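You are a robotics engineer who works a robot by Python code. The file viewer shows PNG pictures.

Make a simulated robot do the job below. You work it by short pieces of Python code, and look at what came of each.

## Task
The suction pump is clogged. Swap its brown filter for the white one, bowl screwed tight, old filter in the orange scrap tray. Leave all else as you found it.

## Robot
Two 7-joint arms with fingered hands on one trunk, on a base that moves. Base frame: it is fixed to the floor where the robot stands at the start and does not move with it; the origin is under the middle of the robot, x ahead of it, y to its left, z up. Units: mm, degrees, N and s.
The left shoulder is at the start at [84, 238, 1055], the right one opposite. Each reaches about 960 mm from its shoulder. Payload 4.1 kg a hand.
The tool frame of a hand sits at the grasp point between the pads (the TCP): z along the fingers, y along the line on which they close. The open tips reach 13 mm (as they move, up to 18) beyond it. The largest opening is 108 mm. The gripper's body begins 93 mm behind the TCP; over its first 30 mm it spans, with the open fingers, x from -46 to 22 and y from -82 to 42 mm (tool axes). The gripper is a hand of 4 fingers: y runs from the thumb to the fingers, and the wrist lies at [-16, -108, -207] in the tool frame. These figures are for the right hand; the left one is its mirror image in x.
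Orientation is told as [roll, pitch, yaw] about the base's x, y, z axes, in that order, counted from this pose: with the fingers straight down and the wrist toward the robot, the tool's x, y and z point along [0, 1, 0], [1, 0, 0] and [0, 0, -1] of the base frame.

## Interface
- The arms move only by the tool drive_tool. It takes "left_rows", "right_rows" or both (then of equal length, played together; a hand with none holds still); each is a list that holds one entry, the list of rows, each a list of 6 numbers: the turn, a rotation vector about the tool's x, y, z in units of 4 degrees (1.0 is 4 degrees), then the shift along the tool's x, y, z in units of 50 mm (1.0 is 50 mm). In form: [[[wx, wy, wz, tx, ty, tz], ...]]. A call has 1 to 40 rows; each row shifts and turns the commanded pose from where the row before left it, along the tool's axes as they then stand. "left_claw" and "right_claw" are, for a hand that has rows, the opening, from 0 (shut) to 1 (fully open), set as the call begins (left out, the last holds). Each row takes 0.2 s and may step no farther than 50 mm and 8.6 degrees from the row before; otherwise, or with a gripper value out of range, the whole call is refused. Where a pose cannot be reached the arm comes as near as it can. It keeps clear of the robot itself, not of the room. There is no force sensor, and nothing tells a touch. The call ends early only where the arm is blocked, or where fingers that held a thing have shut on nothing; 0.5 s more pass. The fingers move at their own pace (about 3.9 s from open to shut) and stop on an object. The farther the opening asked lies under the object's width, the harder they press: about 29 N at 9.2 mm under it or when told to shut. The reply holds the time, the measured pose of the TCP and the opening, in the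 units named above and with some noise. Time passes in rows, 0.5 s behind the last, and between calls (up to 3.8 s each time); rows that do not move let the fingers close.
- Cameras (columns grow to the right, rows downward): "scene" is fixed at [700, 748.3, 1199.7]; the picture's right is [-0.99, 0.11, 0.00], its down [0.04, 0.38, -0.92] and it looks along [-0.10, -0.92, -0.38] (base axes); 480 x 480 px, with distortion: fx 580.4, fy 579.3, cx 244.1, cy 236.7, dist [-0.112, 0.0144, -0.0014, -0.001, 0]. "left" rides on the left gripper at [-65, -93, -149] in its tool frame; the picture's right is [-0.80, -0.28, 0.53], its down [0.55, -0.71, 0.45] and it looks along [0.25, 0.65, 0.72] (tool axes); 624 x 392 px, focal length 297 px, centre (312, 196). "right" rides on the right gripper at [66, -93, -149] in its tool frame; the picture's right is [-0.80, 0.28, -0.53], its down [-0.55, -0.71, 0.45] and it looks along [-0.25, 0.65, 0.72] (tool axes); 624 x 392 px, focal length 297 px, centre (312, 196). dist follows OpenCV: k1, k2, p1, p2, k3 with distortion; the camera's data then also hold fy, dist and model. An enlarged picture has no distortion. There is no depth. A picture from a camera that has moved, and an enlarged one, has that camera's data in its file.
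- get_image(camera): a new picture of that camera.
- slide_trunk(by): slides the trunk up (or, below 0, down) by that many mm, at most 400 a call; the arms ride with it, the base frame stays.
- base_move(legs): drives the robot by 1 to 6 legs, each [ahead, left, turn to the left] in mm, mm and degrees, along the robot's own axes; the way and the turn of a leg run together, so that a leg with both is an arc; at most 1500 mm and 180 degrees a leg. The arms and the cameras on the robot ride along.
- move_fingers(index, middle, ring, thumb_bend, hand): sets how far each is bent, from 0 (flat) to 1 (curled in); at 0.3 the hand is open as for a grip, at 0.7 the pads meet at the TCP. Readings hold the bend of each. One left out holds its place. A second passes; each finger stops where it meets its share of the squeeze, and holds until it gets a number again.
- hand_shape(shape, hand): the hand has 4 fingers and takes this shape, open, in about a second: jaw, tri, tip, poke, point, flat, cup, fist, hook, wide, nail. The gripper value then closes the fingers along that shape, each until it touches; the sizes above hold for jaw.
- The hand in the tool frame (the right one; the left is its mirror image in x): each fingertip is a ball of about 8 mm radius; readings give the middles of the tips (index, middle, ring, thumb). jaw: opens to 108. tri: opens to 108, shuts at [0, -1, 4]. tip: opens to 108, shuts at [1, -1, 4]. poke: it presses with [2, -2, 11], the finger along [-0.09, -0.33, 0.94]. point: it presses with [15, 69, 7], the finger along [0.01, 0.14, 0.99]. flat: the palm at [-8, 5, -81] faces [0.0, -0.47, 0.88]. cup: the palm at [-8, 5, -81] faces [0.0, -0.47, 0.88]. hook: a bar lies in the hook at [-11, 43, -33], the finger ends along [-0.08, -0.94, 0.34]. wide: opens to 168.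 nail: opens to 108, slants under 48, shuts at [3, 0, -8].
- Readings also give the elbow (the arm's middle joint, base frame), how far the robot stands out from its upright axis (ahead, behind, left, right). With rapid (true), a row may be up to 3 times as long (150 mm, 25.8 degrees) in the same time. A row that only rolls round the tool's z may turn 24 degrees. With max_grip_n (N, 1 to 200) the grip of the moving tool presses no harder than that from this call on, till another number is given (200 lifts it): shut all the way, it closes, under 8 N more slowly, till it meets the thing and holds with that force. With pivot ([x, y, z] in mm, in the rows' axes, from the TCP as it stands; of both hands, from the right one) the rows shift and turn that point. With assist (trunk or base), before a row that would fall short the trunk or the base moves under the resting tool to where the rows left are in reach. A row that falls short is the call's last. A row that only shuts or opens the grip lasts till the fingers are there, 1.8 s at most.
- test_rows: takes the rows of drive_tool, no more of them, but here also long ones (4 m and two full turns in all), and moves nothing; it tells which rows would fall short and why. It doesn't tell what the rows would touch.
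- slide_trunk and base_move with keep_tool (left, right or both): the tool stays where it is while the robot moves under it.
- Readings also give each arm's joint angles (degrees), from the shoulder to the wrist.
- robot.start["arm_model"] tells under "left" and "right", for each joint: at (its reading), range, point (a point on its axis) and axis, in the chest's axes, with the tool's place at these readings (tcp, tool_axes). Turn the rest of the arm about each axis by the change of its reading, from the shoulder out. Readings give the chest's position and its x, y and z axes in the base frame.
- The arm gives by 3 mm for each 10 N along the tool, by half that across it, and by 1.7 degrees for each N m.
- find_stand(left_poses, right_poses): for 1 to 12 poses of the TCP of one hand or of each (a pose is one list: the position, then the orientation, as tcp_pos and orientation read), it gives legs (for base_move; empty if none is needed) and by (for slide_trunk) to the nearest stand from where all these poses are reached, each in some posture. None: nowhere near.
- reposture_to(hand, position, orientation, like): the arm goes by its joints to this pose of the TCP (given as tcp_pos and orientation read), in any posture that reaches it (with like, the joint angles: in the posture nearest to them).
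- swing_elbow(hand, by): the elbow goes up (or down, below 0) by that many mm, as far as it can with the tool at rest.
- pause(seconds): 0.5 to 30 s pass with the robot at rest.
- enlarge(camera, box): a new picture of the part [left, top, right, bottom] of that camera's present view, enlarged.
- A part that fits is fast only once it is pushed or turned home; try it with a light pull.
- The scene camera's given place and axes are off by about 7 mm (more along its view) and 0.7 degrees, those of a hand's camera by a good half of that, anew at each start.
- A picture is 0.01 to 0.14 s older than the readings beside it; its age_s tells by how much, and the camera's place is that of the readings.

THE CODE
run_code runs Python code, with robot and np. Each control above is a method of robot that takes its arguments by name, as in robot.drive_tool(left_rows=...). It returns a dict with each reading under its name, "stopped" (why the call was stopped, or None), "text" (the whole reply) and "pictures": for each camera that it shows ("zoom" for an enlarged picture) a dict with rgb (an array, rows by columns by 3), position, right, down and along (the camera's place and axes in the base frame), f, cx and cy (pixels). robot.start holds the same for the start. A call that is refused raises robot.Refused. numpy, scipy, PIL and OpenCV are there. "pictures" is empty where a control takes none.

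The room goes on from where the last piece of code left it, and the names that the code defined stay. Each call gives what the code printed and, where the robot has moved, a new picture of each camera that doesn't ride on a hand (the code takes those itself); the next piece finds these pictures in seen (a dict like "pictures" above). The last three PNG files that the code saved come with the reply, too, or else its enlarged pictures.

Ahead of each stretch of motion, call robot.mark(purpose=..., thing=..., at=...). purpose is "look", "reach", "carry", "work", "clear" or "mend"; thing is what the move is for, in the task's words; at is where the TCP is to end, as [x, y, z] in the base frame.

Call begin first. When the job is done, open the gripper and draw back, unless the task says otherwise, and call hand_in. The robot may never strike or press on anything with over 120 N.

Request:
begin()

```text
The code runs in /workdir/runs/start0.
time_s: 0.0
left_tcp_pos: [540.4, 317.4, 970.7]
left_orientation: [0.0, 0.1, 0.0]
left_opening: 107.8
left_shape: jaw
left_bend: [0.3, 0.3, 0.3, 0.3]
left_fingertips: [[-9.0, 60.7, 4.1], [10.3, 62.0, 4.2], [28.0, 62.2, 0.2], [6.9, -60.9, 2.2]]
left_joint angles: [40.7, 65.0, -10.0, 138.0, 65.1, -106.2, 58.6]
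left_elbow: [278.6, 559.0, 968.1]
right_tcp_pos: [548.9, -119.5, 987.2]
right_orientation: [0.0, 0.0, -0.1]
right_opening: 107.7
right_shape: jaw
right_bend: [0.3, 0.3, 0.3, 0.3]
right_fingertips: [[9.5, 60.9, 4.4], [-10.6, 61.7, 4.2], [-27.8, 62.8, 0.5], [-7.0, -60.9, 1.9]]
right_joint angles: [83.8, 57.8, -49.6, 116.0, -110.0, 97.8, -109.1]
right_elbow: [398.9, -455.8, 1126.1]
trunk travel left (down, up): [-556.0, 384.0]
robot x, y, heading: [-2.3, 0.2, -0.0]
stands out: [631.0, 289.0, 639.0, 532.0]
chest position: [4.6, 1.0, 1048.4]
chest axes: [[1.0, 0.0, -0.0038], [0.0, 1.0, -0.0007], [0.0038, 0.0007, 1.0]]
at 0 s; pictures: scene
```

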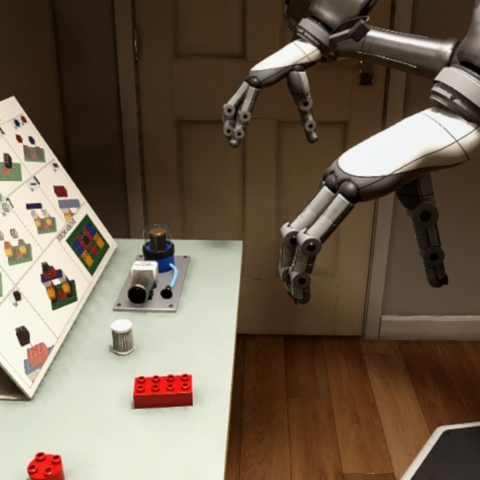

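```python
from PIL import Image
import json
print(robot.start.keys())
print({k:v for k,v in robot.start.items() if k not in('pictures','text')})
def sv(p,name,scale=1):
    im=Image.fromarray(np.asarray(p['rgb']).astype(np.uint8))
    if scale!=1: im=im.resize((int(im.width*scale),int(im.height*scale)),Image.LANCZOS)
    im.save(name)
r=robot.enlarge(camera='scene',box=[90,210,220,340]); z0=r['pictures']['zoom']; sv(z0,'a.png',1.5)
print({k:v for k,v in z0.items() if k!='rgb'}, z0['rgb'].shape)
r=robot.get_image(camera='left'); L0=r['pictures']['left']; sv(L0,'b.png',1.5)
r=robot.get_image(camera='right'); R0=r['pictures']['right']; sv(R0,'c.png',1.5)
print({k:v for k,v in R0.items() if k!='rgb'})
```

```text
dict_keys(['stopped', 'text', 'time_s', 'left_tcp_pos', 'left_orientation', 'left_opening', 'left_shape', 'left_bend', 'left_fingertips', 'left_joint angles', 'left_elbow', 'right_tcp_pos', 'right_orientation', 'right_opening', 'right_shape', 'right_bend', 'right_fingertips', 'right_joint angles', 'right_elbow', 'trunk travel left (down, up)', 'robot x, y, heading', 'stands out', 'chest position', 'chest axes', 'pictures', 'arm_model'])
{'stopped': None, 'time_s': 0.0, 'left_tcp_pos': [540.4, 317.4, 970.7], 'left_orientation': [0.0, 0.1, 0.0], 'left_opening': 107.8, 'left_shape': 'jaw', 'left_bend': [0.3, 0.3, 0.3, 0.3], 'left_fingertips': [[-9.0, 60.7, 4.1], [10.3, 62.0, 4.2], [28.0, 62.2, 0.2], [6.9, -60.9, 2.2]], 'left_joint angles': [40.7, 65.0, -10.0, 138.0, 65.1, -106.2, 58.6], 'left_elbow': [278.6, 559.0, 968.1], 'right_tcp_pos': [548.9, -119.5, 987.2], 'right_orientation': [0.0, 0.0, -0.1], 'right_opening': 107.7, 'right_shape': 'jaw', 'right_bend': [0.3, 0.3, 0.3, 0.3], 'right_fingertips': [[9.5, 60.9, 4.4], [-10.6, 61.7, 4.2], [-27.8, 62.8, 0.5], [-7.0, -60.9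, 1.9]], 'right_joint angles': [83.8, 57.8, -49.6, 116.0, -110.0, 97.8, -109.1], 'right_elbow': [398.9, -455.8, 1126.1], 'trunk travel left (down, up)': [-556.0, 384.0], 'robot x, y, heading': [-2.3, 0.2, -0.0], 'stands out': [631.0, 289.0, 639.0, 532.0], 'chest position': [4.6, 1.0, 1048.4], 'chest axes': [[1.0, 0.0, -0.0038], [0.0, 1.0, -0.0007], [0.0038, 0.0007, 1.0]], 'arm_model': {'left': {'at': [40.68, 65.05, -9.96, 138.01, 65.13, -106.15, 58.62], 'range': [[-66.0, 170.0], [-23.0, 147.0], [-147.0, 147.0], [2.0, 144.0], [-164.0, 164.0], [-115.0, 115.0], [-172.0, 172.0]], 'point': [[66.0, 165.0, 0.7], [80.1, 237.0, 5.8], [130.5, 335.6, -24.6], [274.1, 557.3, -80.1], [326.9, 482.3, -18.9], [422.5, 332.1, 132.5], [455.9, 332.1, 88.8]], 'axis': [[0.0011, -0.9551, -0.2962], [0.756, -0.193, 0.6255], [-0.4384, -0.8589, 0.2647], [0.3481, -0.4338, -0.831], [-0.2286, 0.8205, -0.524], [-0.6784, -0.5203, -0.5187], [-0.6071, -0.0007, 0.7946]], 'slides': [False, False, False, False, False, False, False], 'tcp': [532.1, 316.1, -73.7], 'tool_axes': [[0.0, 1.0, 0.0009], [1.0, 0.0, 0.0066], [0.0066, 0.0009, -1.0]]}, 'right': {'at': [83.84, 57.83, -49.63, 115.97, -110.0, 97.79, -109.08], 'range': [[-66.0, 170.0], [-23.0, 147.0], [-147.0, 147.0], [2.0, 144.0], [-164.0, 164.0], [-115.0, 115.0], [-172.0, 172.0]], 'point': [[66.0, -166.4, 0.4], [87.5, -234.2, 19.0], [174.1, -308.5, 32.5], [393.9, -458.8, 76.4], [441.5, -368.2, 117.4], [431.7, -136.7, 148.4], [465.1, -136.7, 104.7]], 'axis': [[-0.0011, -0.9555, 0.2949], [-0.1037, -0.2932, -0.9504], [0.7539, -0.6464, 0.1171], [-0.3412, -0.2329, 0.9107], [0.1745, 0.9363, 0.3048], [-0.7512, 0.3267, -0.5735], [0.607, 0.0007, -0.7947]], 'slides': [False, False, False, False, False, False, False], 'tcp': [541.3, -120.4, -57.8], 'tool_axes': [[-0.0005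, 1.0, 0.0005], [1.0, 0.0005, 0.0065], [0.0065, 0.0005, -1.0]]}}}
{'position': array([ 700. ,  748.3, 1199.7]), 'right': array([-0.9939,  0.1102,  0.    ]), 'down': array([ 0.0423,  0.3814, -0.9234]), 'along': array([-0.1017, -0.9178, -0.3838]), 'f': 2115.4, 'cx': 567.9, 'cy': 97.9, 'age_s': 0.098} (480, 480, 3)
{'position': array([ 455.8,  -53.1, 1136.2]), 'right': array([ 0.2845, -0.796 ,  0.5343]), 'down': array([-0.706, -0.551, -0.445]), 'along': array([ 0.6486, -0.2506, -0.7187]), 'f': 296.8, 'cx': 312.0, 'cy': 196.0, 'age_s': 0.088}
at 0 s; pictures: a.png, b.png, c.png
```

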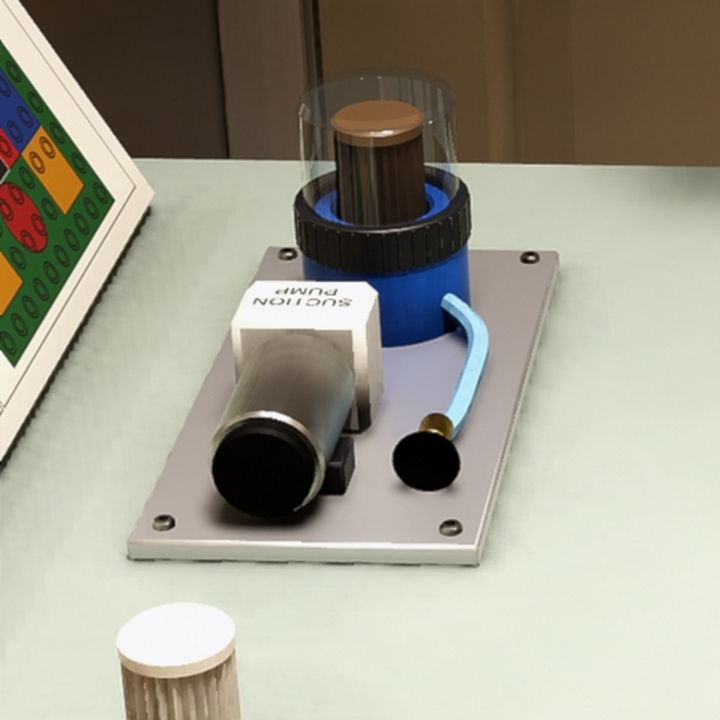

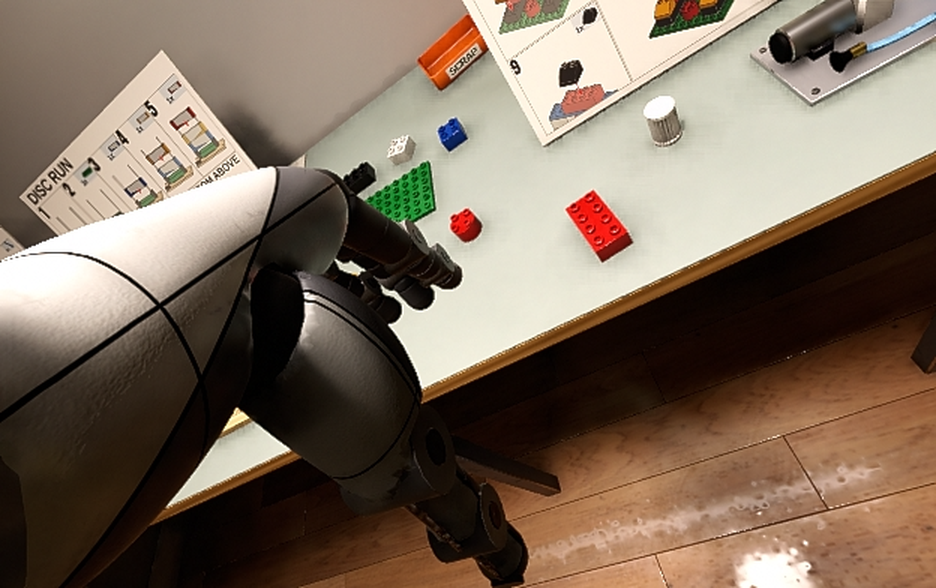

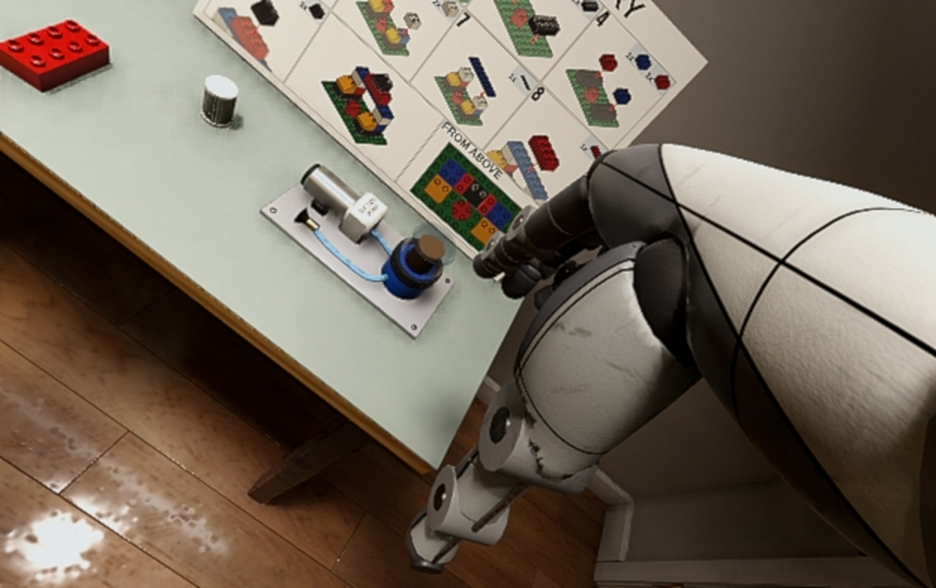

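```python
r=robot.enlarge(camera='right',box=[225,130,325,230]); zr=r['pictures']['zoom']; sv(zr,'a.png',2)
print({k:v for k,v in zr.items() if k!='rgb'}, zr['rgb'].shape)
r=robot.enlarge(camera='scene',box=[120,210,200,290]); zs=r['pictures']['zoom']; sv(zs,'b.png',2)
print({k:v for k,v in zs.items() if k!='rgb'}, zs['rgb'].shape)
r=robot.enlarge(camera='left',box=[240,0,400,120]); zl=r['pictures']['zoom']; sv(zl,'c.png',1.5)
print({k:v for k,v in zl.items() if k!='rgb'}, zl['rgb'].shape)
print(robot.start['text'])
```

```text
{'position': array([ 455.8,  -53.1, 1136.2]), 'right': array([ 0.2845, -0.796 ,  0.5343]), 'down': array([-0.706, -0.551, -0.445]), 'along': array([ 0.6486, -0.2506, -0.7187]), 'f': 1163.6, 'cx': 457.0, 'cy': 258.7, 'age_s': 0.088} (392, 624, 3)
{'position': array([ 700. ,  748.3, 1199.7]), 'right': array([-0.9939,  0.1102,  0.    ]), 'down': array([ 0.0423,  0.3814, -0.9234]), 'along': array([-0.1017, -0.9178, -0.3838]), 'f': 3453.6, 'cx': 742.6, 'cy': 159.7, 'age_s': 0.098} (480, 480, 3)
{'position': array([ 445.4,  251.4, 1119.4]), 'right': array([-0.2834, -0.7983, -0.5314]), 'down': array([-0.7069,  0.5484, -0.4468]), 'along': array([ 0.6482,  0.2489, -0.7197]), 'f': 969.7, 'cx': 285.9, 'cy': 640.3, 'age_s': 0.092} (392, 624, 3)
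time_s: 0.0
left_tcp_pos: [540.4, 317.4, 970.7]
left_orientation: [0.0, 0.1, 0.0]
left_opening: 107.8
left_shape: jaw
left_bend: [0.3, 0.3, 0.3, 0.3]
left_fingertips: [[-9.0, 60.7, 4.1], [10.3, 62.0, 4.2], [28.0, 62.2, 0.2], [6.9, -60.9, 2.2]]
left_joint angles: [40.7, 65.0, -10.0, 138.0, 65.1, -106.2, 58.6]
left_elbow: [278.6, 559.0, 968.1]
right_tcp_pos: [548.9, -119.5, 987.2]
right_orientation: [0.0, 0.0, -0.1]
right_opening: 107.7
right_shape: jaw
right_bend: [0.3, 0.3, 0.3, 0.3]
right_fingertips: [[9.5, 60.9, 4.4], [-10.6, 61.7, 4.2], [-27.8, 62.8, 0.5], [-7.0, -60.9, 1.9]]
right_joint angles: [83.8, 57.8, -49.6, 116.0, -110.0, 97.8, -109.1]
right_elbow: [398.9, -455.8, 1126.1]
trunk travel left (down, up): [-556.0, 384.0]
robot x, y, heading: [-2.3, 0.2, -0.0]
stands out: [631.0, 289.0, 639.0, 532.0]
chest position: [4.6, 1.0, 1048.4]
chest axes: [[1.0, 0.0, -0.0038], [0.0, 1.0, -0.0007], [0.0038, 0.0007, 1.0]]
at 0 s; pictures: a.png, b.png, c.png
```

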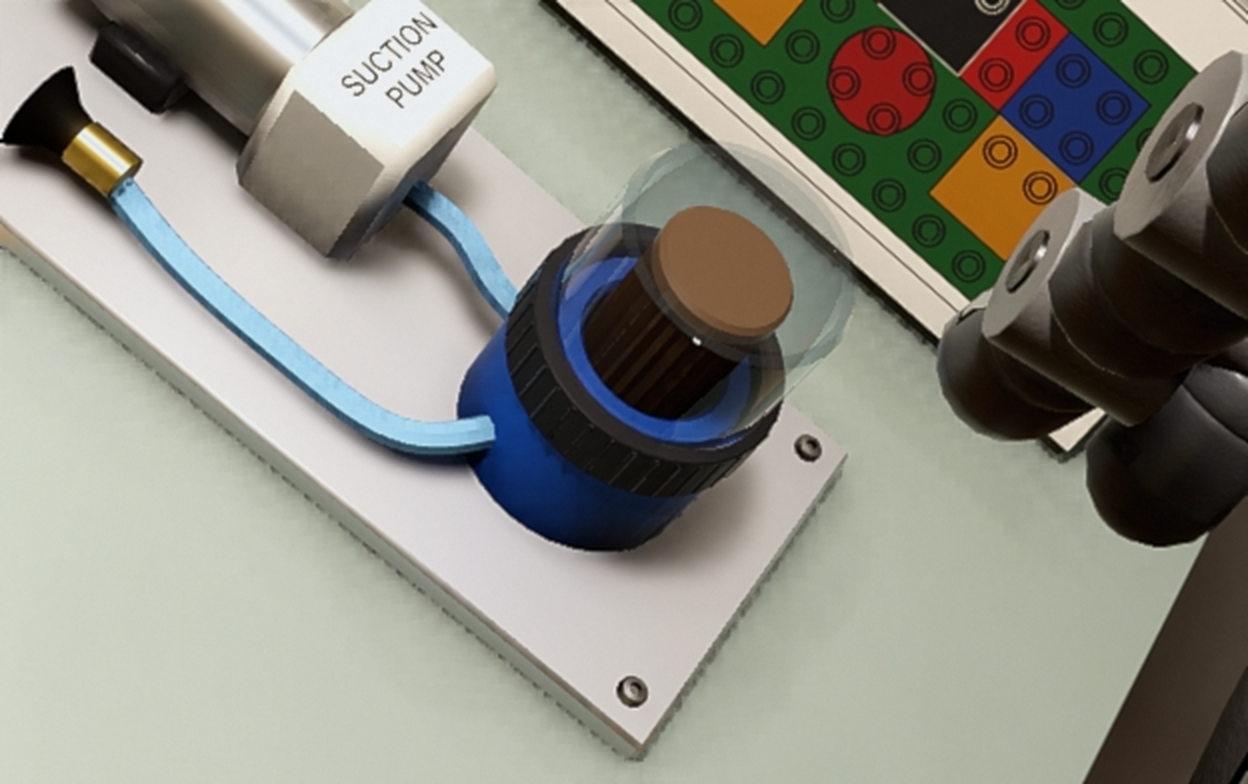

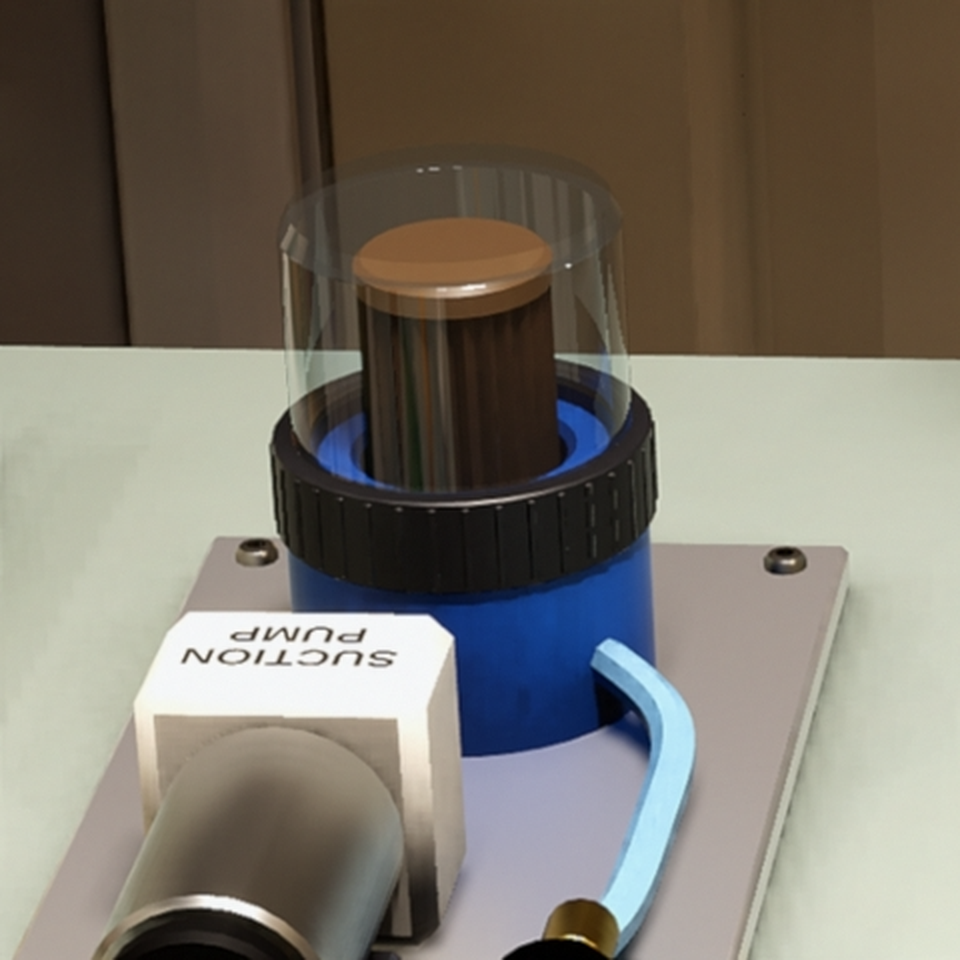

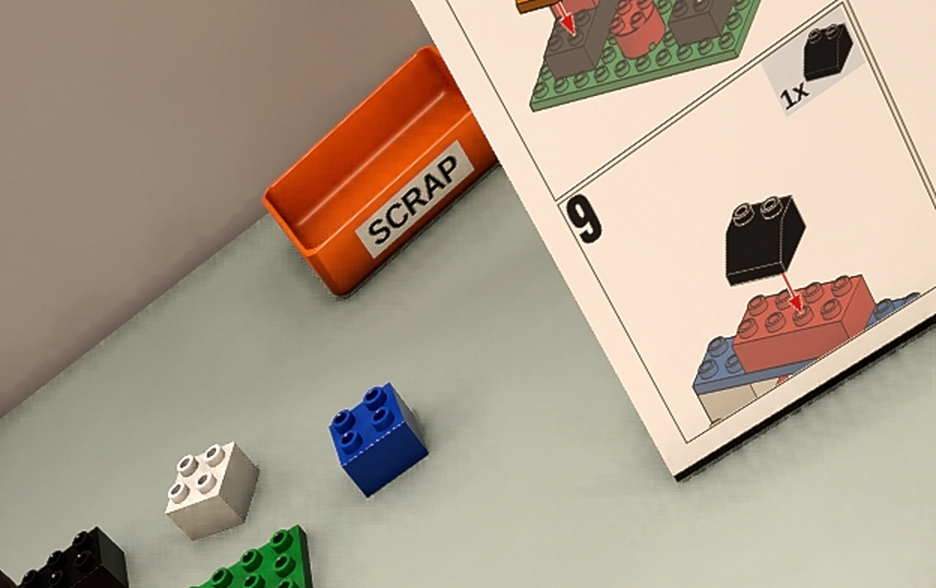

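```python
import cv2
from scipy.spatial.transform import Rotation as Rot
np.set_printoptions(precision=1,suppress=True)
def ray(p,u,v,s=1):
    u=(u+0.5)/s-0.5; v=(v+0.5)/s-0.5
    if 'dist' in p and p['dist'] is not None:
        K=np.array([[p['f'],0,p['cx']],[0,p.get('fy',p['f']),p['cy']],[0,0,1]])
        x,y=cv2.undistortPoints(np.array([[[u,v]]],float),K,np.array(p['dist'],float))[0,0]
    else:
        x=(u-p['cx'])/p['f']; y=(v-p['cy'])/p['f']
    d=np.array(p['along'])+x*np.array(p['right'])+y*np.array(p['down'])
    return np.array(p['position'],float),d/np.linalg.norm(d)
def tri(*rays):
    A=np.zeros((3,3));b=np.zeros(3)
    for o,d in rays:
        M=np.eye(3)-np.outer(d,d);A+=M;b+=M@o
    x=np.linalg.solve(A,b)
    return x,[round(float(np.linalg.norm(np.cross(x-o,d))),1) for o,d in rays]
def onz(r,z):
    o,d=r; return o+d*(z-o[2])/d[2]
def proj(p,X,s=1):
    X=np.atleast_2d(X)-np.array(p['position'])
    z=X@np.array(p['along']); x=X@np.array(p['right'])/z; y=X@np.array(p['down'])/z
    if 'dist' in p and p['dist'] is not None:
        k1,k2,p1,p2,k3=p['dist']; r2=x*x+y*y; f=1+k1*r2+k2*r2*r2
        x,y=x*f+2*p1*x*y+p2*(r2+2*x*x), y*f+p1*(r2+2*y*y)+2*p2*x*y
    return np.stack([(x*p['f']+p['cx']+0.5)*s-0.5,(y*p.get('fy',p['f'])+p['cy']+0.5)*s-0.5],1)
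S0=robot.start['pictures']['scene']; print({k:v for k,v in S0.items() if k!='rgb'})
print('brown top',tri(ray(zr,725,267,2),ray(zs,452,256,2)))
print('screw near-right',tri(ray(zr,632,689,2),ray(zs,785,555,2)))
print('screw far-right',tri(ray(zr,808,446,2),ray(zs,256,546,2)))
print('corner near-right',tri(ray(zr,641,745,2),ray(zs,846,547,2)))
print('corner far-right',tri(ray(zr,846,456,2),ray(zs,217,537,2)))
print('white top',tri(ray(R0,221,86,1.5),ray(z0,177,636,1.5),ray(L0,659,107,1.5)))
print('screw near-left',tri(ray(R0,273,211,1.5),ray(z0,451,525,1.5),ray(L0,816,91,1.5)))
print('screw far-left',tri(ray(z0,163,521,1.5),ray(L0,762,51,1.5)))
print('board corner left',tri(ray(R0,194,13,1.5),ray(S0,30,398),ray(L0,544,145,1.5)))
print('board corner right',tri(ray(zr,1066,455,2),ray(z0,154,200,1.5)))
print('board top right',tri(ray(R0,707,62,1.5),ray(S0,14,96)))
print('table corner',tri(ray(R0,437,470,1.5),ray(S0,243,241)))
r=robot.enlarge(camera='scene',box=[92,305,152,365]); zw=r['pictures']['zoom']; sv(zw,'a.png',1.5)
r=robot.enlarge(camera='right',box=[110,35,180,100]); zwr=r['pictures']['zoom']; sv(zwr,'b.png',1.5)
r=robot.enlarge(camera='left',box=[405,45,475,110]); zwl=r['pictures']['zoom']; sv(zwl,'c.png',1.5)
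```

```text
{'position': array([ 700. ,  748.3, 1199.7]), 'right': array([-1. ,  0.1,  0. ]), 'down': array([ 0. ,  0.4, -0.9]), 'along': array([-0.1, -0.9, -0.4]), 'f': 580.4, 'cx': 244.1, 'cy': 236.7, 'fy': 579.3, 'dist': array([-0.1,  0. , -0. , -0. ,  0. ]), 'model': 'radial', 'age_s': 0.098}
brown top (array([ 739.2, -104.8,  854.4]), [4.9, 4.9])
screw near-right (array([ 696.7, -136.4,  795. ]), [5.1, 5.1])
screw far-right (array([ 770.7, -147.8,  794.4]), [5.3, 5.3])
corner near-right (array([ 688.3, -142.7,  793.3]), [4.7, 4.7])
corner far-right (array([ 776.8, -156.8,  791.9]), [5.4, 5.4])
white top (array([778.2, 121.4, 820.3]), [1.7, 6.8, 5.6])
screw near-left (array([718.1,  26. , 790.6]), [1.8, 8.1, 6.4])
screw far-left (array([794.1,  13.7, 788.9]), [7.4, 7.4])
board corner left (array([876.1, 214.1, 786.6]), [1.3, 6.6, 5.7])
board corner right (array([ 816.9, -204.3,  789.2]), [4.8, 4.8])
board top right (array([ 967.1, -223.9, 1053.2]), [4.4, 4.4])
table corner (array([ 591.5, -209.5,  788.1]), [4.9, 4.9])
at 0 s; pictures: a.png, b.png, c.png
```

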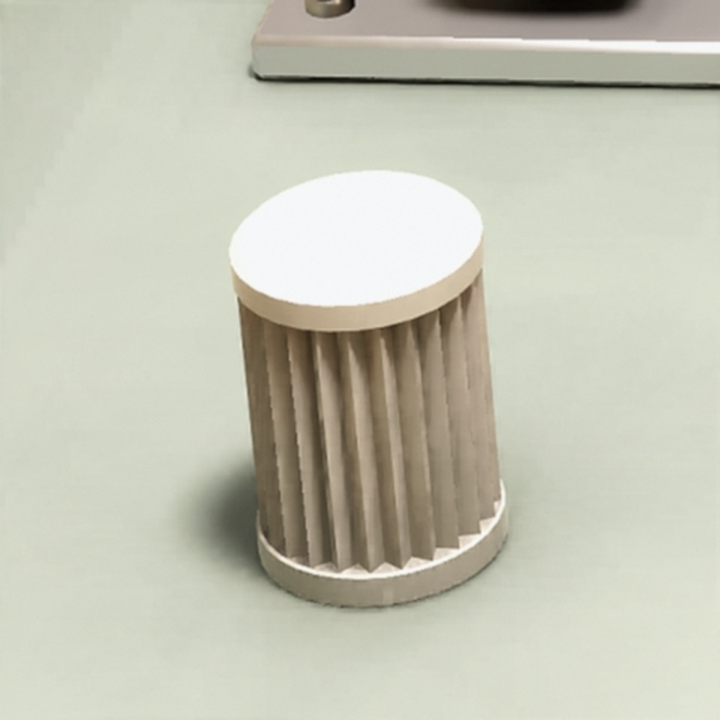

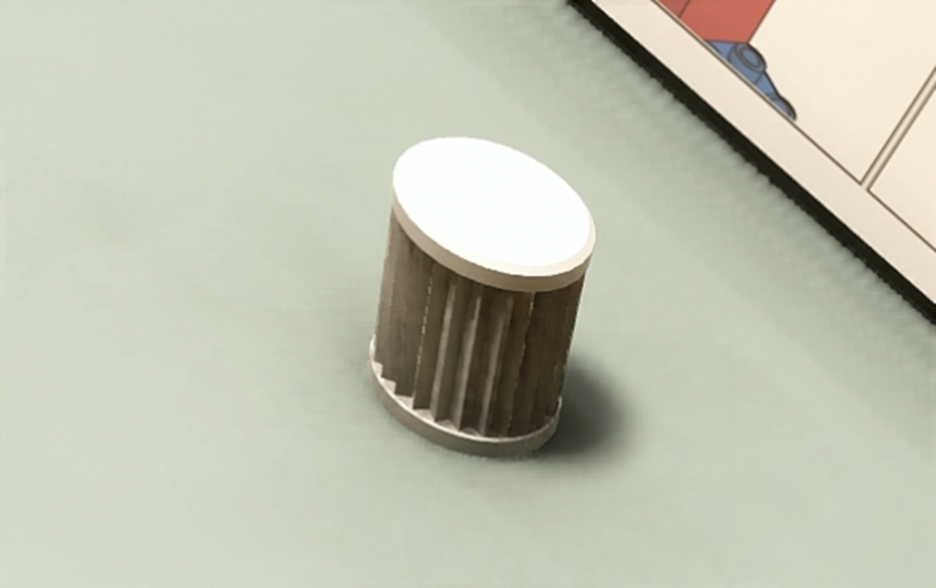

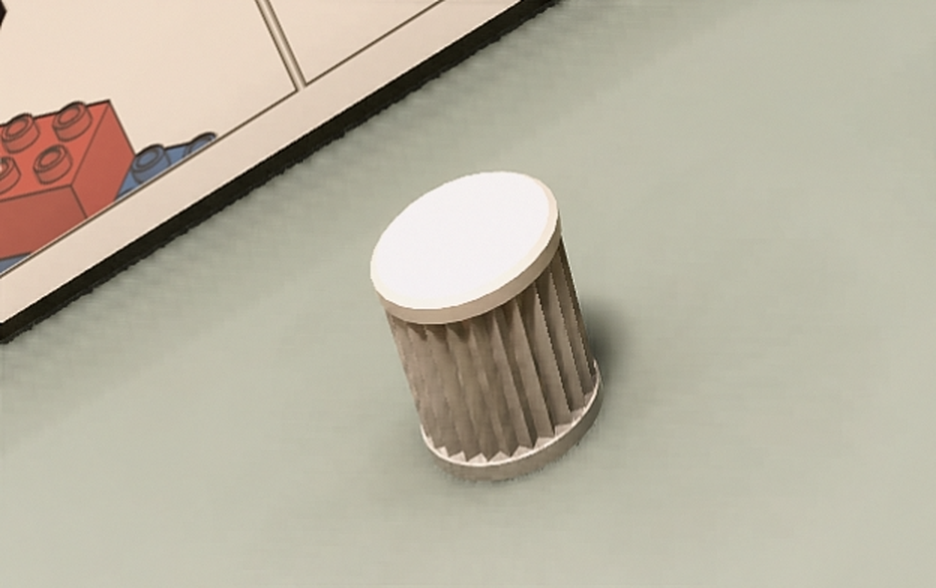

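```python
r=robot.enlarge(camera='left',box=[490,0,590,80]); zpl=r['pictures']['zoom']; sv(zpl,'a.png',2)
r=robot.enlarge(camera='right',box=[165,95,265,175]); zpr=r['pictures']['zoom']; sv(zpr,'b.png',2)
r=robot.enlarge(camera='scene',box=[108,245,188,325]); zps=r['pictures']['zoom']; sv(zps,'c.png',2)
```

```text
at 0 s; pictures: a.png, b.png, c.png
```

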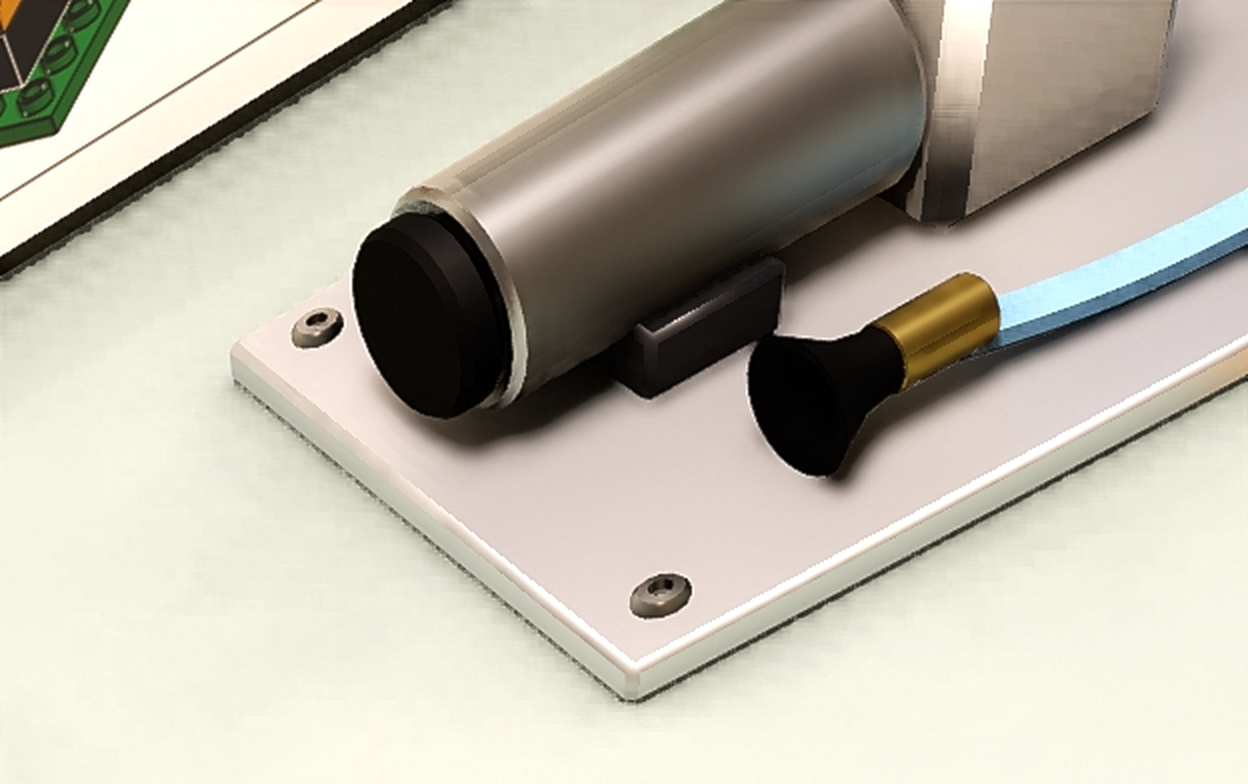

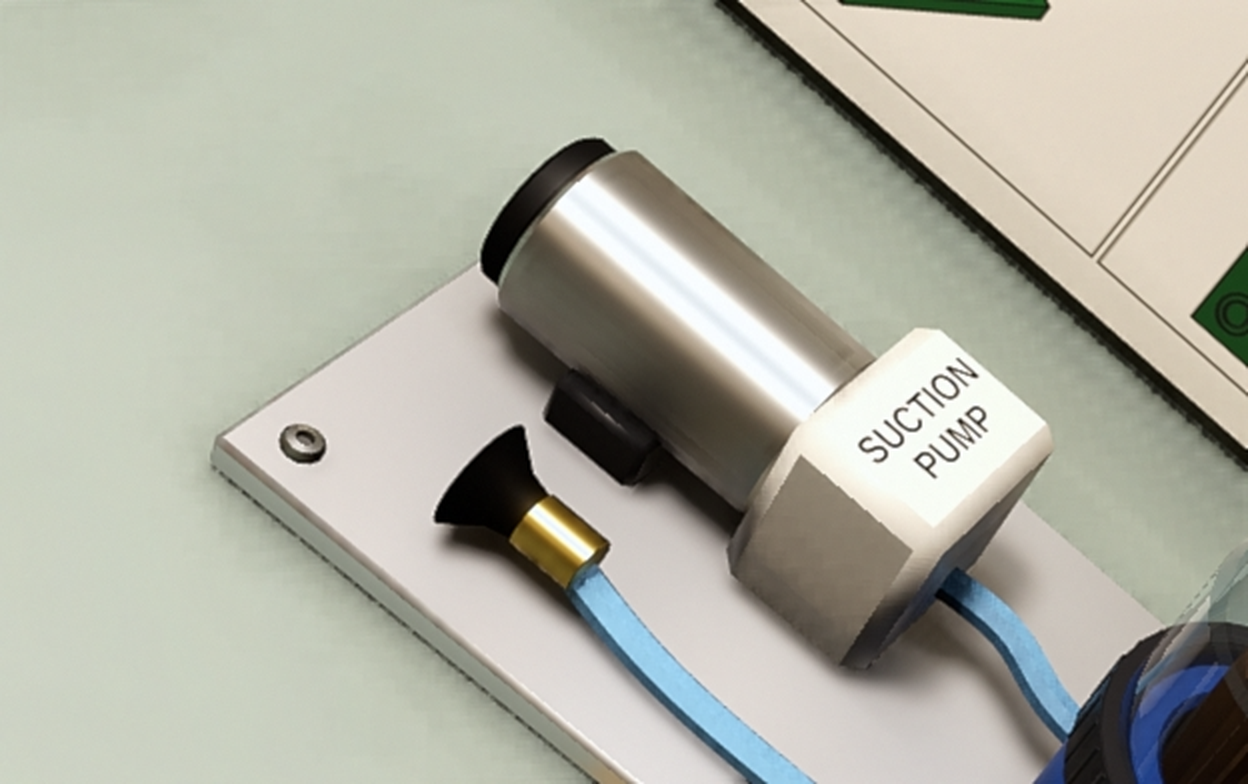

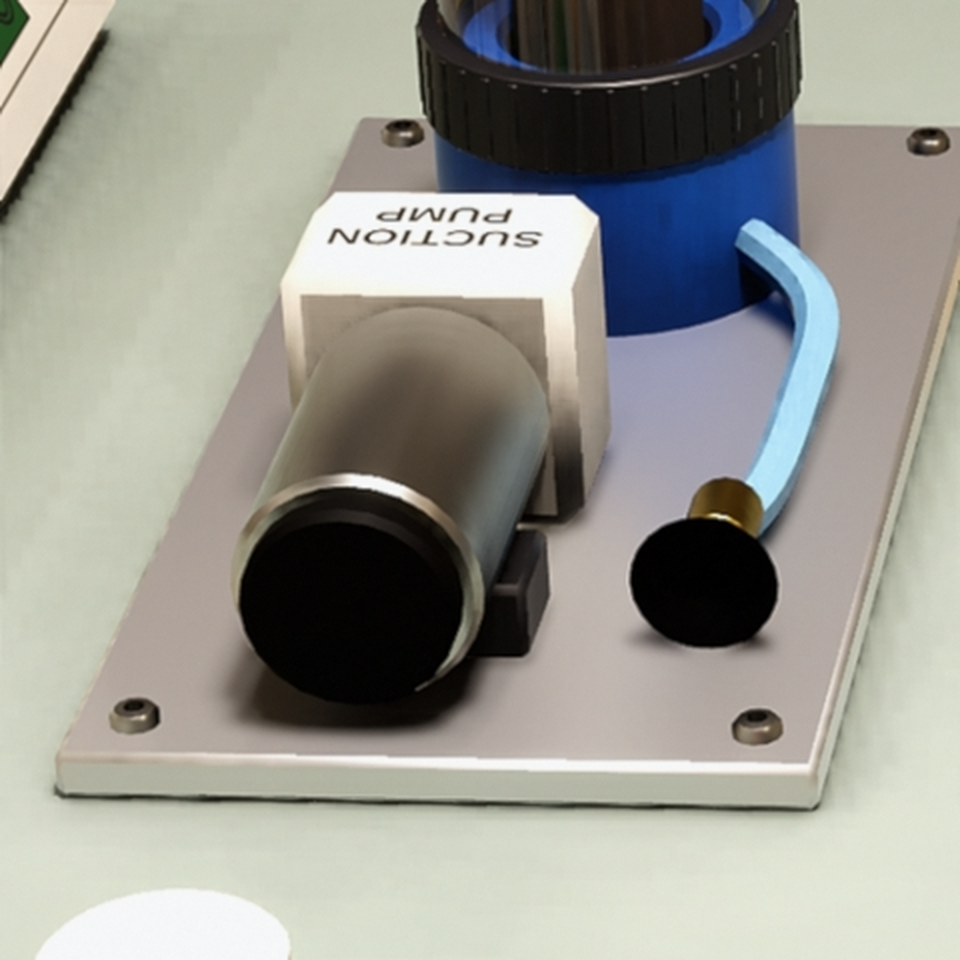

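```python
r=robot.enlarge(camera='left',box=[365,118,435,183]); zbl=r['pictures']['zoom']; sv(zbl,'a.png',2)
r=robot.enlarge(camera='right',box=[0,5,80,70]); zbr=r['pictures']['zoom']; sv(zbr,'b.png',2)
r=robot.enlarge(camera='scene',box=[123,350,203,430]); zbs=r['pictures']['zoom']; sv(zbs,'c.png',2)
```

```text
at 0 s; pictures: a.png, b.png, c.png
```

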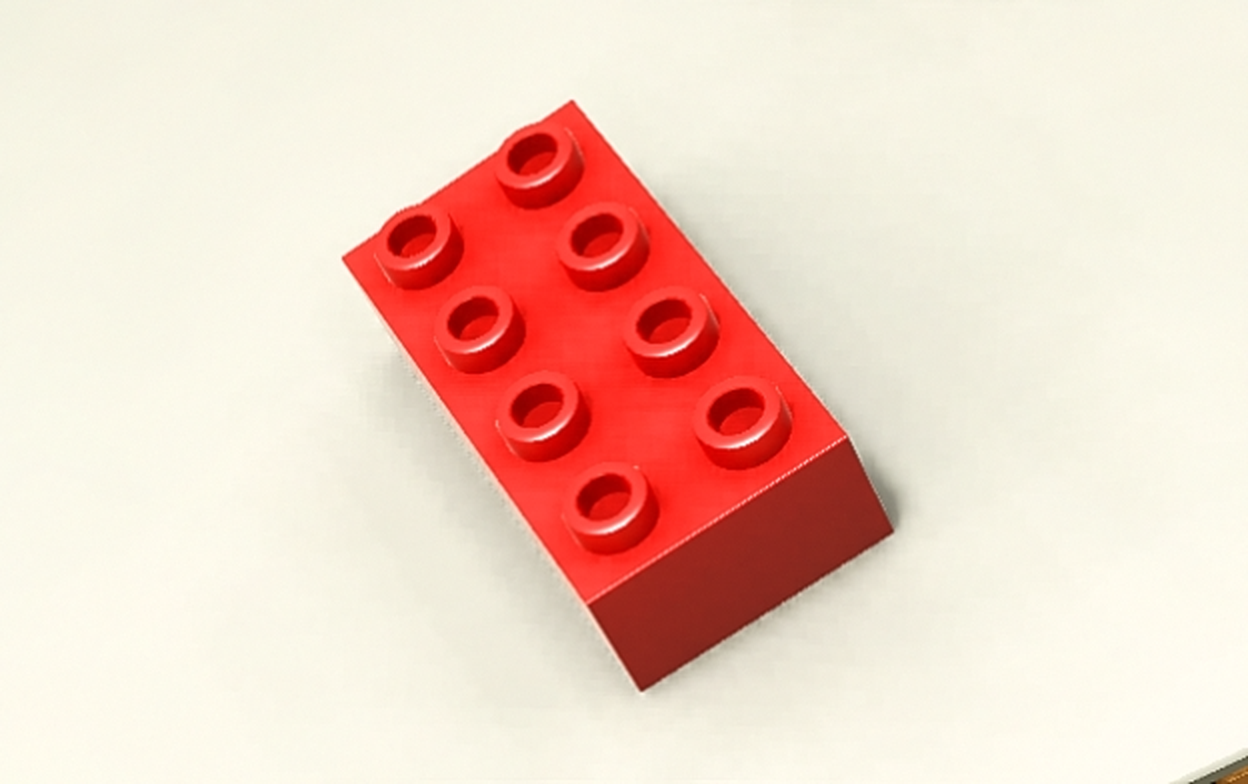

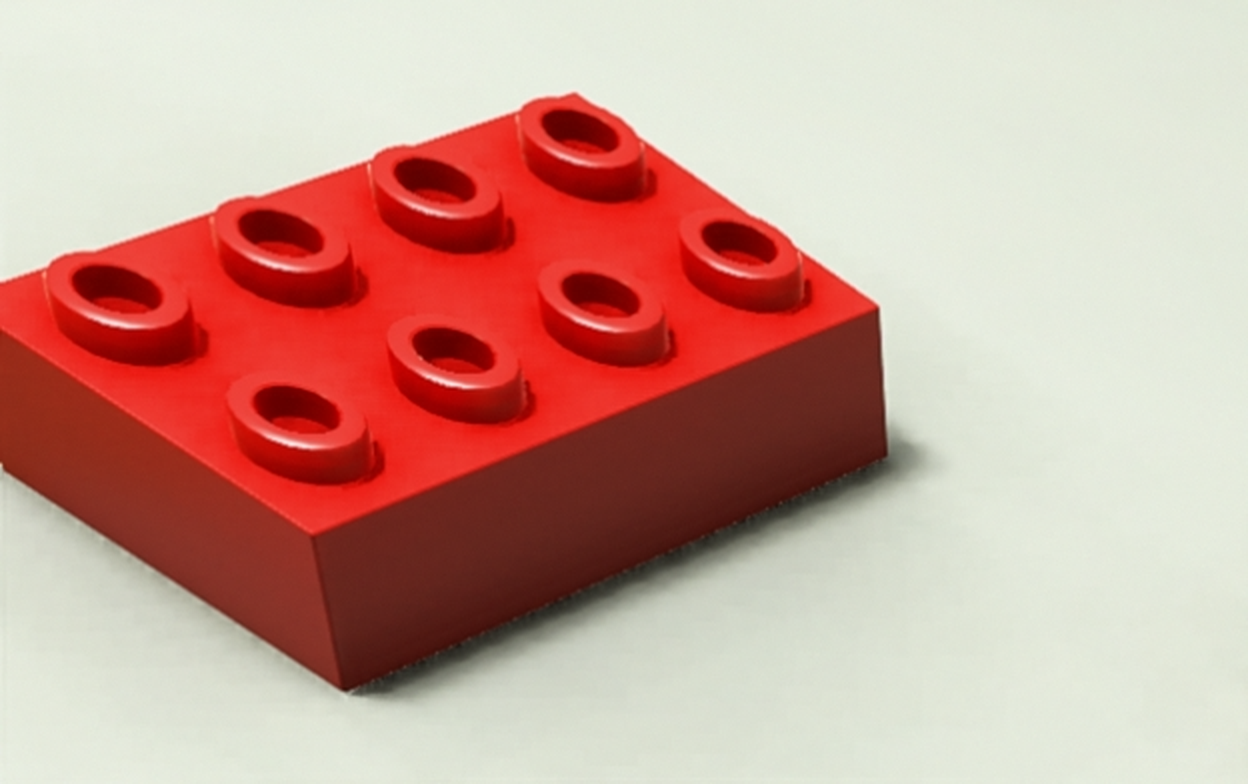

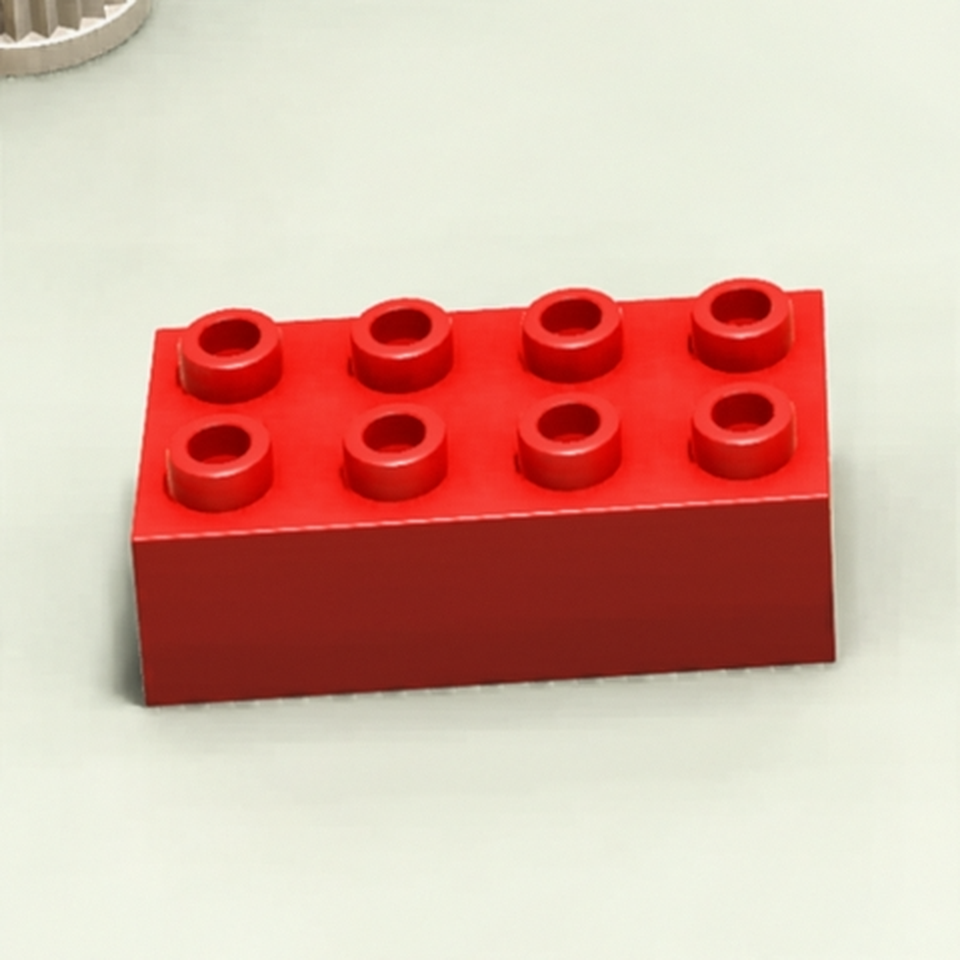

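```python
from scipy.optimize import least_squares
OBS=[] # (name, cam, pic, u, v, scale, sigma_px(in shown px))
def ob(name,cam,p,u,v,s,sg=2.5): OBS.append((name,cam,p,u,v,s,sg))
ob('brown','right',zr,725,267,2);ob('brown','scene',zs,452,255,2)
ob('sNR','right',zr,634,688,2);ob('sNR','scene',zs,786,552,2);ob('sNR','scene',zps,929,133,2)
ob('sFR','right',zr,810,444,2);ob('sFR','scene',zs,255,544,2);ob('sFR','scene',zps,402,125,2)
ob('sNL','right',zpr,304,437,2);ob('sNL','scene',zps,758,714,2);ob('sNL','left',zpl,660,586,2)
ob('sFL','scene',zps,133,705,2);ob('sFL','left',zpl,317,319,2)
ob('white','scene',zw,356,238,1.5);ob('white','right',zwr,494,203,1.5);ob('white','left',zwl,464,238,1.5)
ob('b1','left',zbl,573,100,2);ob('b1','right',zbr,879,306,2);ob('b1','scene',zbs,157,329,2)
ob('b2','left',zbl,342,258,2);ob('b2','right',zbr,576,93,2);ob('b2','scene',zbs,133,540,2)
ob('b3','left',zbl,588,603,2);ob('b3','scene',zbs,828,494,2)
ob('b4','left',zbl,847,436,2);ob('b4','right',zbr,314,535,2);ob('b4','scene',zbs,821,289,2)
ob('b4b','left',zbl,893,531,2);ob('b4b','right',zbr,344,690,2)
ob('b3b','left',zbl,642,691,2);ob('b3b','scene',zbs,835,661,2)
ob('pNLb','left',zpl,631,701,2,4);ob('pNLb','scene',zps,816,808,2,4);ob('pNLb','right',zpr,212,466,2,4)
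ob('bdL','right',R0,194,13,1.5,1.5);ob('bdL','scene',S0,30,397,1,1.5);ob('bdL','left',zl,676,476,1.5,2)
ob('bdTR','right',R0,707,62,1.5,1.5);ob('bdTR','scene',S0,14,96,1,1.5)
ob('tab','right',R0,437,470,1.5,2);ob('tab','scene',S0,243,241,1,1.5)
LEVEL=[['sNR','sFR','sNL','sFL'],['b1','b2','b3','b4'],['b4b','b3b','pNLb']]
CORR={c:np.zeros(6) for c in ('scene','left','right')}
def cor(p,cam,c=None):
    c=CORR[cam] if c is None else c
    R=np.stack([p['right'],p['down'],p['along']],1)
    R2=R@Rot.from_rotvec(np.radians(c[3:])).as_matrix()
    q={k:v for k,v in p.items()}
    q['position']=np.array(p['position'])+R@c[:3]; q['right'],q['down'],q['along']=R2.T
    return q
PTS={}
FIX={}
def BA(verbose=True):
    names=sorted({o[0] for o in OBS if o[0] not in FIX})
    cams=['scene','left','right']
    X0=[PTS.get(n) if n in PTS else tri(*[ray(o[2],o[3],o[4],o[5]) for o in OBS if o[0]==n])[0] for n in names]
    groups=sorted({(o[1],)+tuple(np.round(np.array(o[2]['position'])/2)) for o in OBS if o[1]!='scene'})
    def gi(o): return groups.index((o[1],)+tuple(np.round(np.array(o[2]['position'])/2)))
    G=[None if o[1]=='scene' else gi(o) for o in OBS]
    n0=18+3*len(names)
    def f(x,det=False):
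        C={c:x[6*i:6*i+6] for i,c in enumerate(cams)}
        P={n:x[18+3*i:21+3*i] for i,n in enumerate(names)}; P.update(FIX)
        res=[]
        for o,g in zip(OBS,G):
            n,cam,p,u,v,s,sg=o
            c=C[cam] if g is None else C[cam]+x[n0+6*g:n0+6*g+6]
            e=(proj(cor(p,cam,c),P[n],s)[0]-[u,v])/sg
            if det and np.abs(e).max()>1.5: print(' big',n,cam,e*sg)
            res+=list(e)
        res+=list(C['scene']/[4,4,7,.45,.45,.45])+list(C['left']/[2.3,2.3,4,.25,.25,.25])+list(C['right']/[2.3,2.3,4,.25,.25,.25])
        res+=list((x[n0:].reshape(-1,6)/[.4,.4,.4,.07,.07,.07]).ravel())
        for L in LEVEL:
            z=np.array([P[n][2] for n in L]); res+=list((z-z.mean())/0.2)
        return np.array(res)
    x=np.concatenate([CORR[c] for c in cams]+X0+[np.zeros(6*len(groups))])
    s=least_squares(f,x); x=s.x
    cov=np.linalg.inv(s.jac.T@s.jac); sd=np.sqrt(np.diag(cov))
    for i,c in enumerate(cams): CORR[c]=x[6*i:6*i+6]; print(c,np.round(CORR[c],2).tolist(),np.round(sd[6*i:6*i+6],2).tolist())
    for i,n in enumerate(names):
        PTS[n]=x[18+3*i:21+3*i]
        if verbose: print(n,PTS[n],sd[18+3*i:21+3*i])
    f(x,True); print('cost',2*s.cost,len(s.fun)-len(x))
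BA()
d=lambda a,b:np.linalg.norm(PTS[a]-PTS[b])
print(d('b1','b4'),d('b1','b2'),d('b4','b4b'),d('sNR','sFR'),d('sNL','sFL'),d('sNR','sNL'),d('sFR','sFL'))
```

```text
scene [2.64, 2.59, 2.86, -0.33, 0.3, -0.0] [2.78, 2.77, 5.17, 0.12, 0.18, 0.18]
left [-1.83, -1.62, 0.57, 0.21, 0.03, -0.1] [1.9, 1.83, 2.5, 0.2, 0.19, 0.16]
right [-0.01, 1.36, 0.18, 0.06, -0.11, -0.03] [2.07, 1.96, 2.51, 0.19, 0.19, 0.15]
b1 [756.7 206.8 800.9] [3.  2.  3.2]
b2 [757.1 238.1 800.8] [3.  2.1 3.2]
b3 [693.6 238.8 800.9] [2.7 2.  3.2]
b3b [693.5 239.  782. ] [2.7 2.  3.3]
b4 [693.2 207.6 800.9] [2.7 1.9 3.2]
b4b [693.2 207.7 782.1] [2.7 2.  3.3]
bdL [872.9 215.4 786.7] [4.  2.3 3.6]
bdTR [ 958.4 -220.6 1048.9] [5.4 3.9 2.8]
brown [ 734.9 -103.4  850.2] [3.2 2.7 3. ]
pNLb [710.3  35.5 782. ] [2.9 2.1 3.3]
sFL [790.3  16.7 790.4] [3.4 2.3 3.4]
sFR [ 766.5 -146.1  790.4] [3.5 3.1 3.4]
sNL [716.6  27.5 790.5] [2.9 2.1 3.3]
sNR [ 692.8 -135.3  790.4] [3.  2.9 3.4]
tab [ 587.9 -209.6  781.2] [3.2 4.3 4.9]
white [776.3 122.1 819.4] [3.2 2.  3.1]
cost 11.680541856374774 45
63.46608195635724 31.384087076629097 18.799324166941016 74.53479824332584 74.46227707659247 164.49073028970048 164.5843004599077
at 0 s; pictures: none, as the robot has not moved
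```

```python
from PIL import ImageDraw
def circ(c,r,z,n=90):
    t=np.linspace(0,2*np.pi,n); return np.stack([c[0]+r*np.cos(t),c[1]+r*np.sin(t),np.full(n,z)],1)
def over(p,cam,curves,name,s=2,dots=True):
    im=Image.fromarray(np.asarray(p['rgb']).astype(np.uint8)); im=im.resize((int(im.width*s),int(im.height*s)),Image.LANCZOS)
    dr=ImageDraw.Draw(im); q=cor(p,cam)
    cols=['red','yellow','lime','cyan','magenta','orange','white']
    for i,c in enumerate(curves):
        uv=proj(q,c,s)
        for u,v in uv: dr.ellipse([u-1,v-1,u+1,v+1],fill=cols[i%7])
    im.save(name)
def fitcirc(obs,c0,r0,z0,fixc=False):
    def f(x):
        c=c0 if fixc else x[2:4]
        return [np.linalg.norm(onz(ray(cor(p,cam),u,v,s),x[1])[:2]-c)-x[0] for cam,p,s,pts in obs for u,v in pts]+[(x[2]-c0[0])*1e-3,(x[3]-c0[1])*1e-3]
    s=least_squares(f,[r0,z0,c0[0],c0[1]]); return s.x,np.abs(s.fun).max()
C=PTS['brown'][:2].copy()
print('brown',fitcirc([('scene',zs,2,[(354,262),(551,252),(452,218),(452,294)]),('right',zr,2,[(657,255),(793,280),(712,206),(740,330)])],C,14,850,True))
print('bowl top',fitcirc([('scene',zs,2,[(279,228),(624,212),(450,144),(460,289)]),('right',zr,2,[(715,141),(857,265),(622,215)])],C,25,856,True))
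print('ring top',fitcirc([('scene',zs,2,[(272,440),(656,425),(465,505)]),('right',zr,2,[(537,310),(690,466),(590,423)])],C,28,820,True))
print('ring bot',fitcirc([('scene',zs,2,[(277,525),(658,508),(465,592)]),('right',zr,2,[(505,350),(650,497),(560,458)])],C,28,810,True))
print('base bot',fitcirc([('scene',zs,2,[(480,756),(600,727)]),('right',zr,2,[(458,410),(600,550),(520,522)])],C,27,788,True))
W=PTS['white'][:2].copy()
print('white top',fitcirc([('scene',zw,1.5,[(229,252),(483,224),(370,170),(340,306)]),('left',zwl,1.5,[(371,268),(500,171),(557,208),(425,309)])],W,14,820,True))
print('white bot',fitcirc([('scene',zw,1.5,[(370,606),(290,589),(470,578)]),('left',zwl,1.5,[(490,480),(570,449)]),('right',zwr,1.5,[(500,456),(420,432)])],W,14,782,True))
cs=[circ(C,14.2,850.2),circ(C,25,856),circ(C,28,822),circ(C,28,809),circ(C,26.5,788)]
over(zs,'scene',cs,'a.png');over(zr,'right',cs,'b.png')
q=cor(zl,'left')
print('tray near-left bottom',onz(ray(q,341,297,1.5),782),'bottom further',onz(ray(q,497,162,1.5),782))
for z in (810,815,820,825):
    print(z,[onz(ray(q,u,v,1.5),z) for u,v in [(309,255),(263,196),(428,43),(470,110)]])
print('blue',onz(ray(q,368,496,1.5),782),'white',onz(ray(q,195,540,1.5),782),'table back edge',onz(ray(q,0,416,1.5),782),onz(ray(q,262,216,1.5),782))
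```

```text
brown (array([  13. ,  850.1,  734.9, -103.4]), np.float64(0.7130635854775651))
bowl top (array([  23.5,  855.9,  734.9, -103.4]), np.float64(2.2581714168177314))
ring top (array([  25. ,  825.3,  734.9, -103.4]), np.float64(1.3615515779373126))
ring bot (array([  25.1,  812.9,  734.9, -103.4]), np.float64(0.8425889361700172))
base bot (array([  23.3,  788.2,  734.9, -103.4]), np.float64(0.6090867902749011))
white top (array([ 13.1, 819.3, 776.3, 122.1]), np.float64(0.4253163155158646))
white bot (array([ 12.6, 782. , 776.3, 122.1]), np.float64(0.6359077796292212))
tray near-left bottom [1144.5  283.7  782. ] bottom further [1147.3  189.4  782. ]
810 [array([1139.6,  283.8,  810. ]), array([1224.9,  288.7,  810. ]), array([1232.1,  181.4,  810. ]), array([1145. ,  188.3,  810. ])]
815 [array([1128.4,  283.3,  815. ]), array([1212.4,  288.1,  815. ]), array([1219.5,  182.5,  815. ]), array([1133.8,  189.3,  815. ])]
820 [array([1117.3,  282.8,  820. ]), array([1199.8,  287.5,  820. ]), array([1206.9,  183.7,  820. ]), array([1122.6,  190.3,  820. ])]
825 [array([1106.2,  282.3,  825. ]), array([1187.3,  286.9,  825. ]), array([1194.2,  184.8,  825. ]), array([1111.4,  191.3,  825. ])]
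blue [991.9 316.5 782. ] white [1053.8  398.   782. ] table back edge [1306.9  490.7  782. ] [1275.8  297.9  782. ]
at 0 s; pictures: a.png, b.png
```

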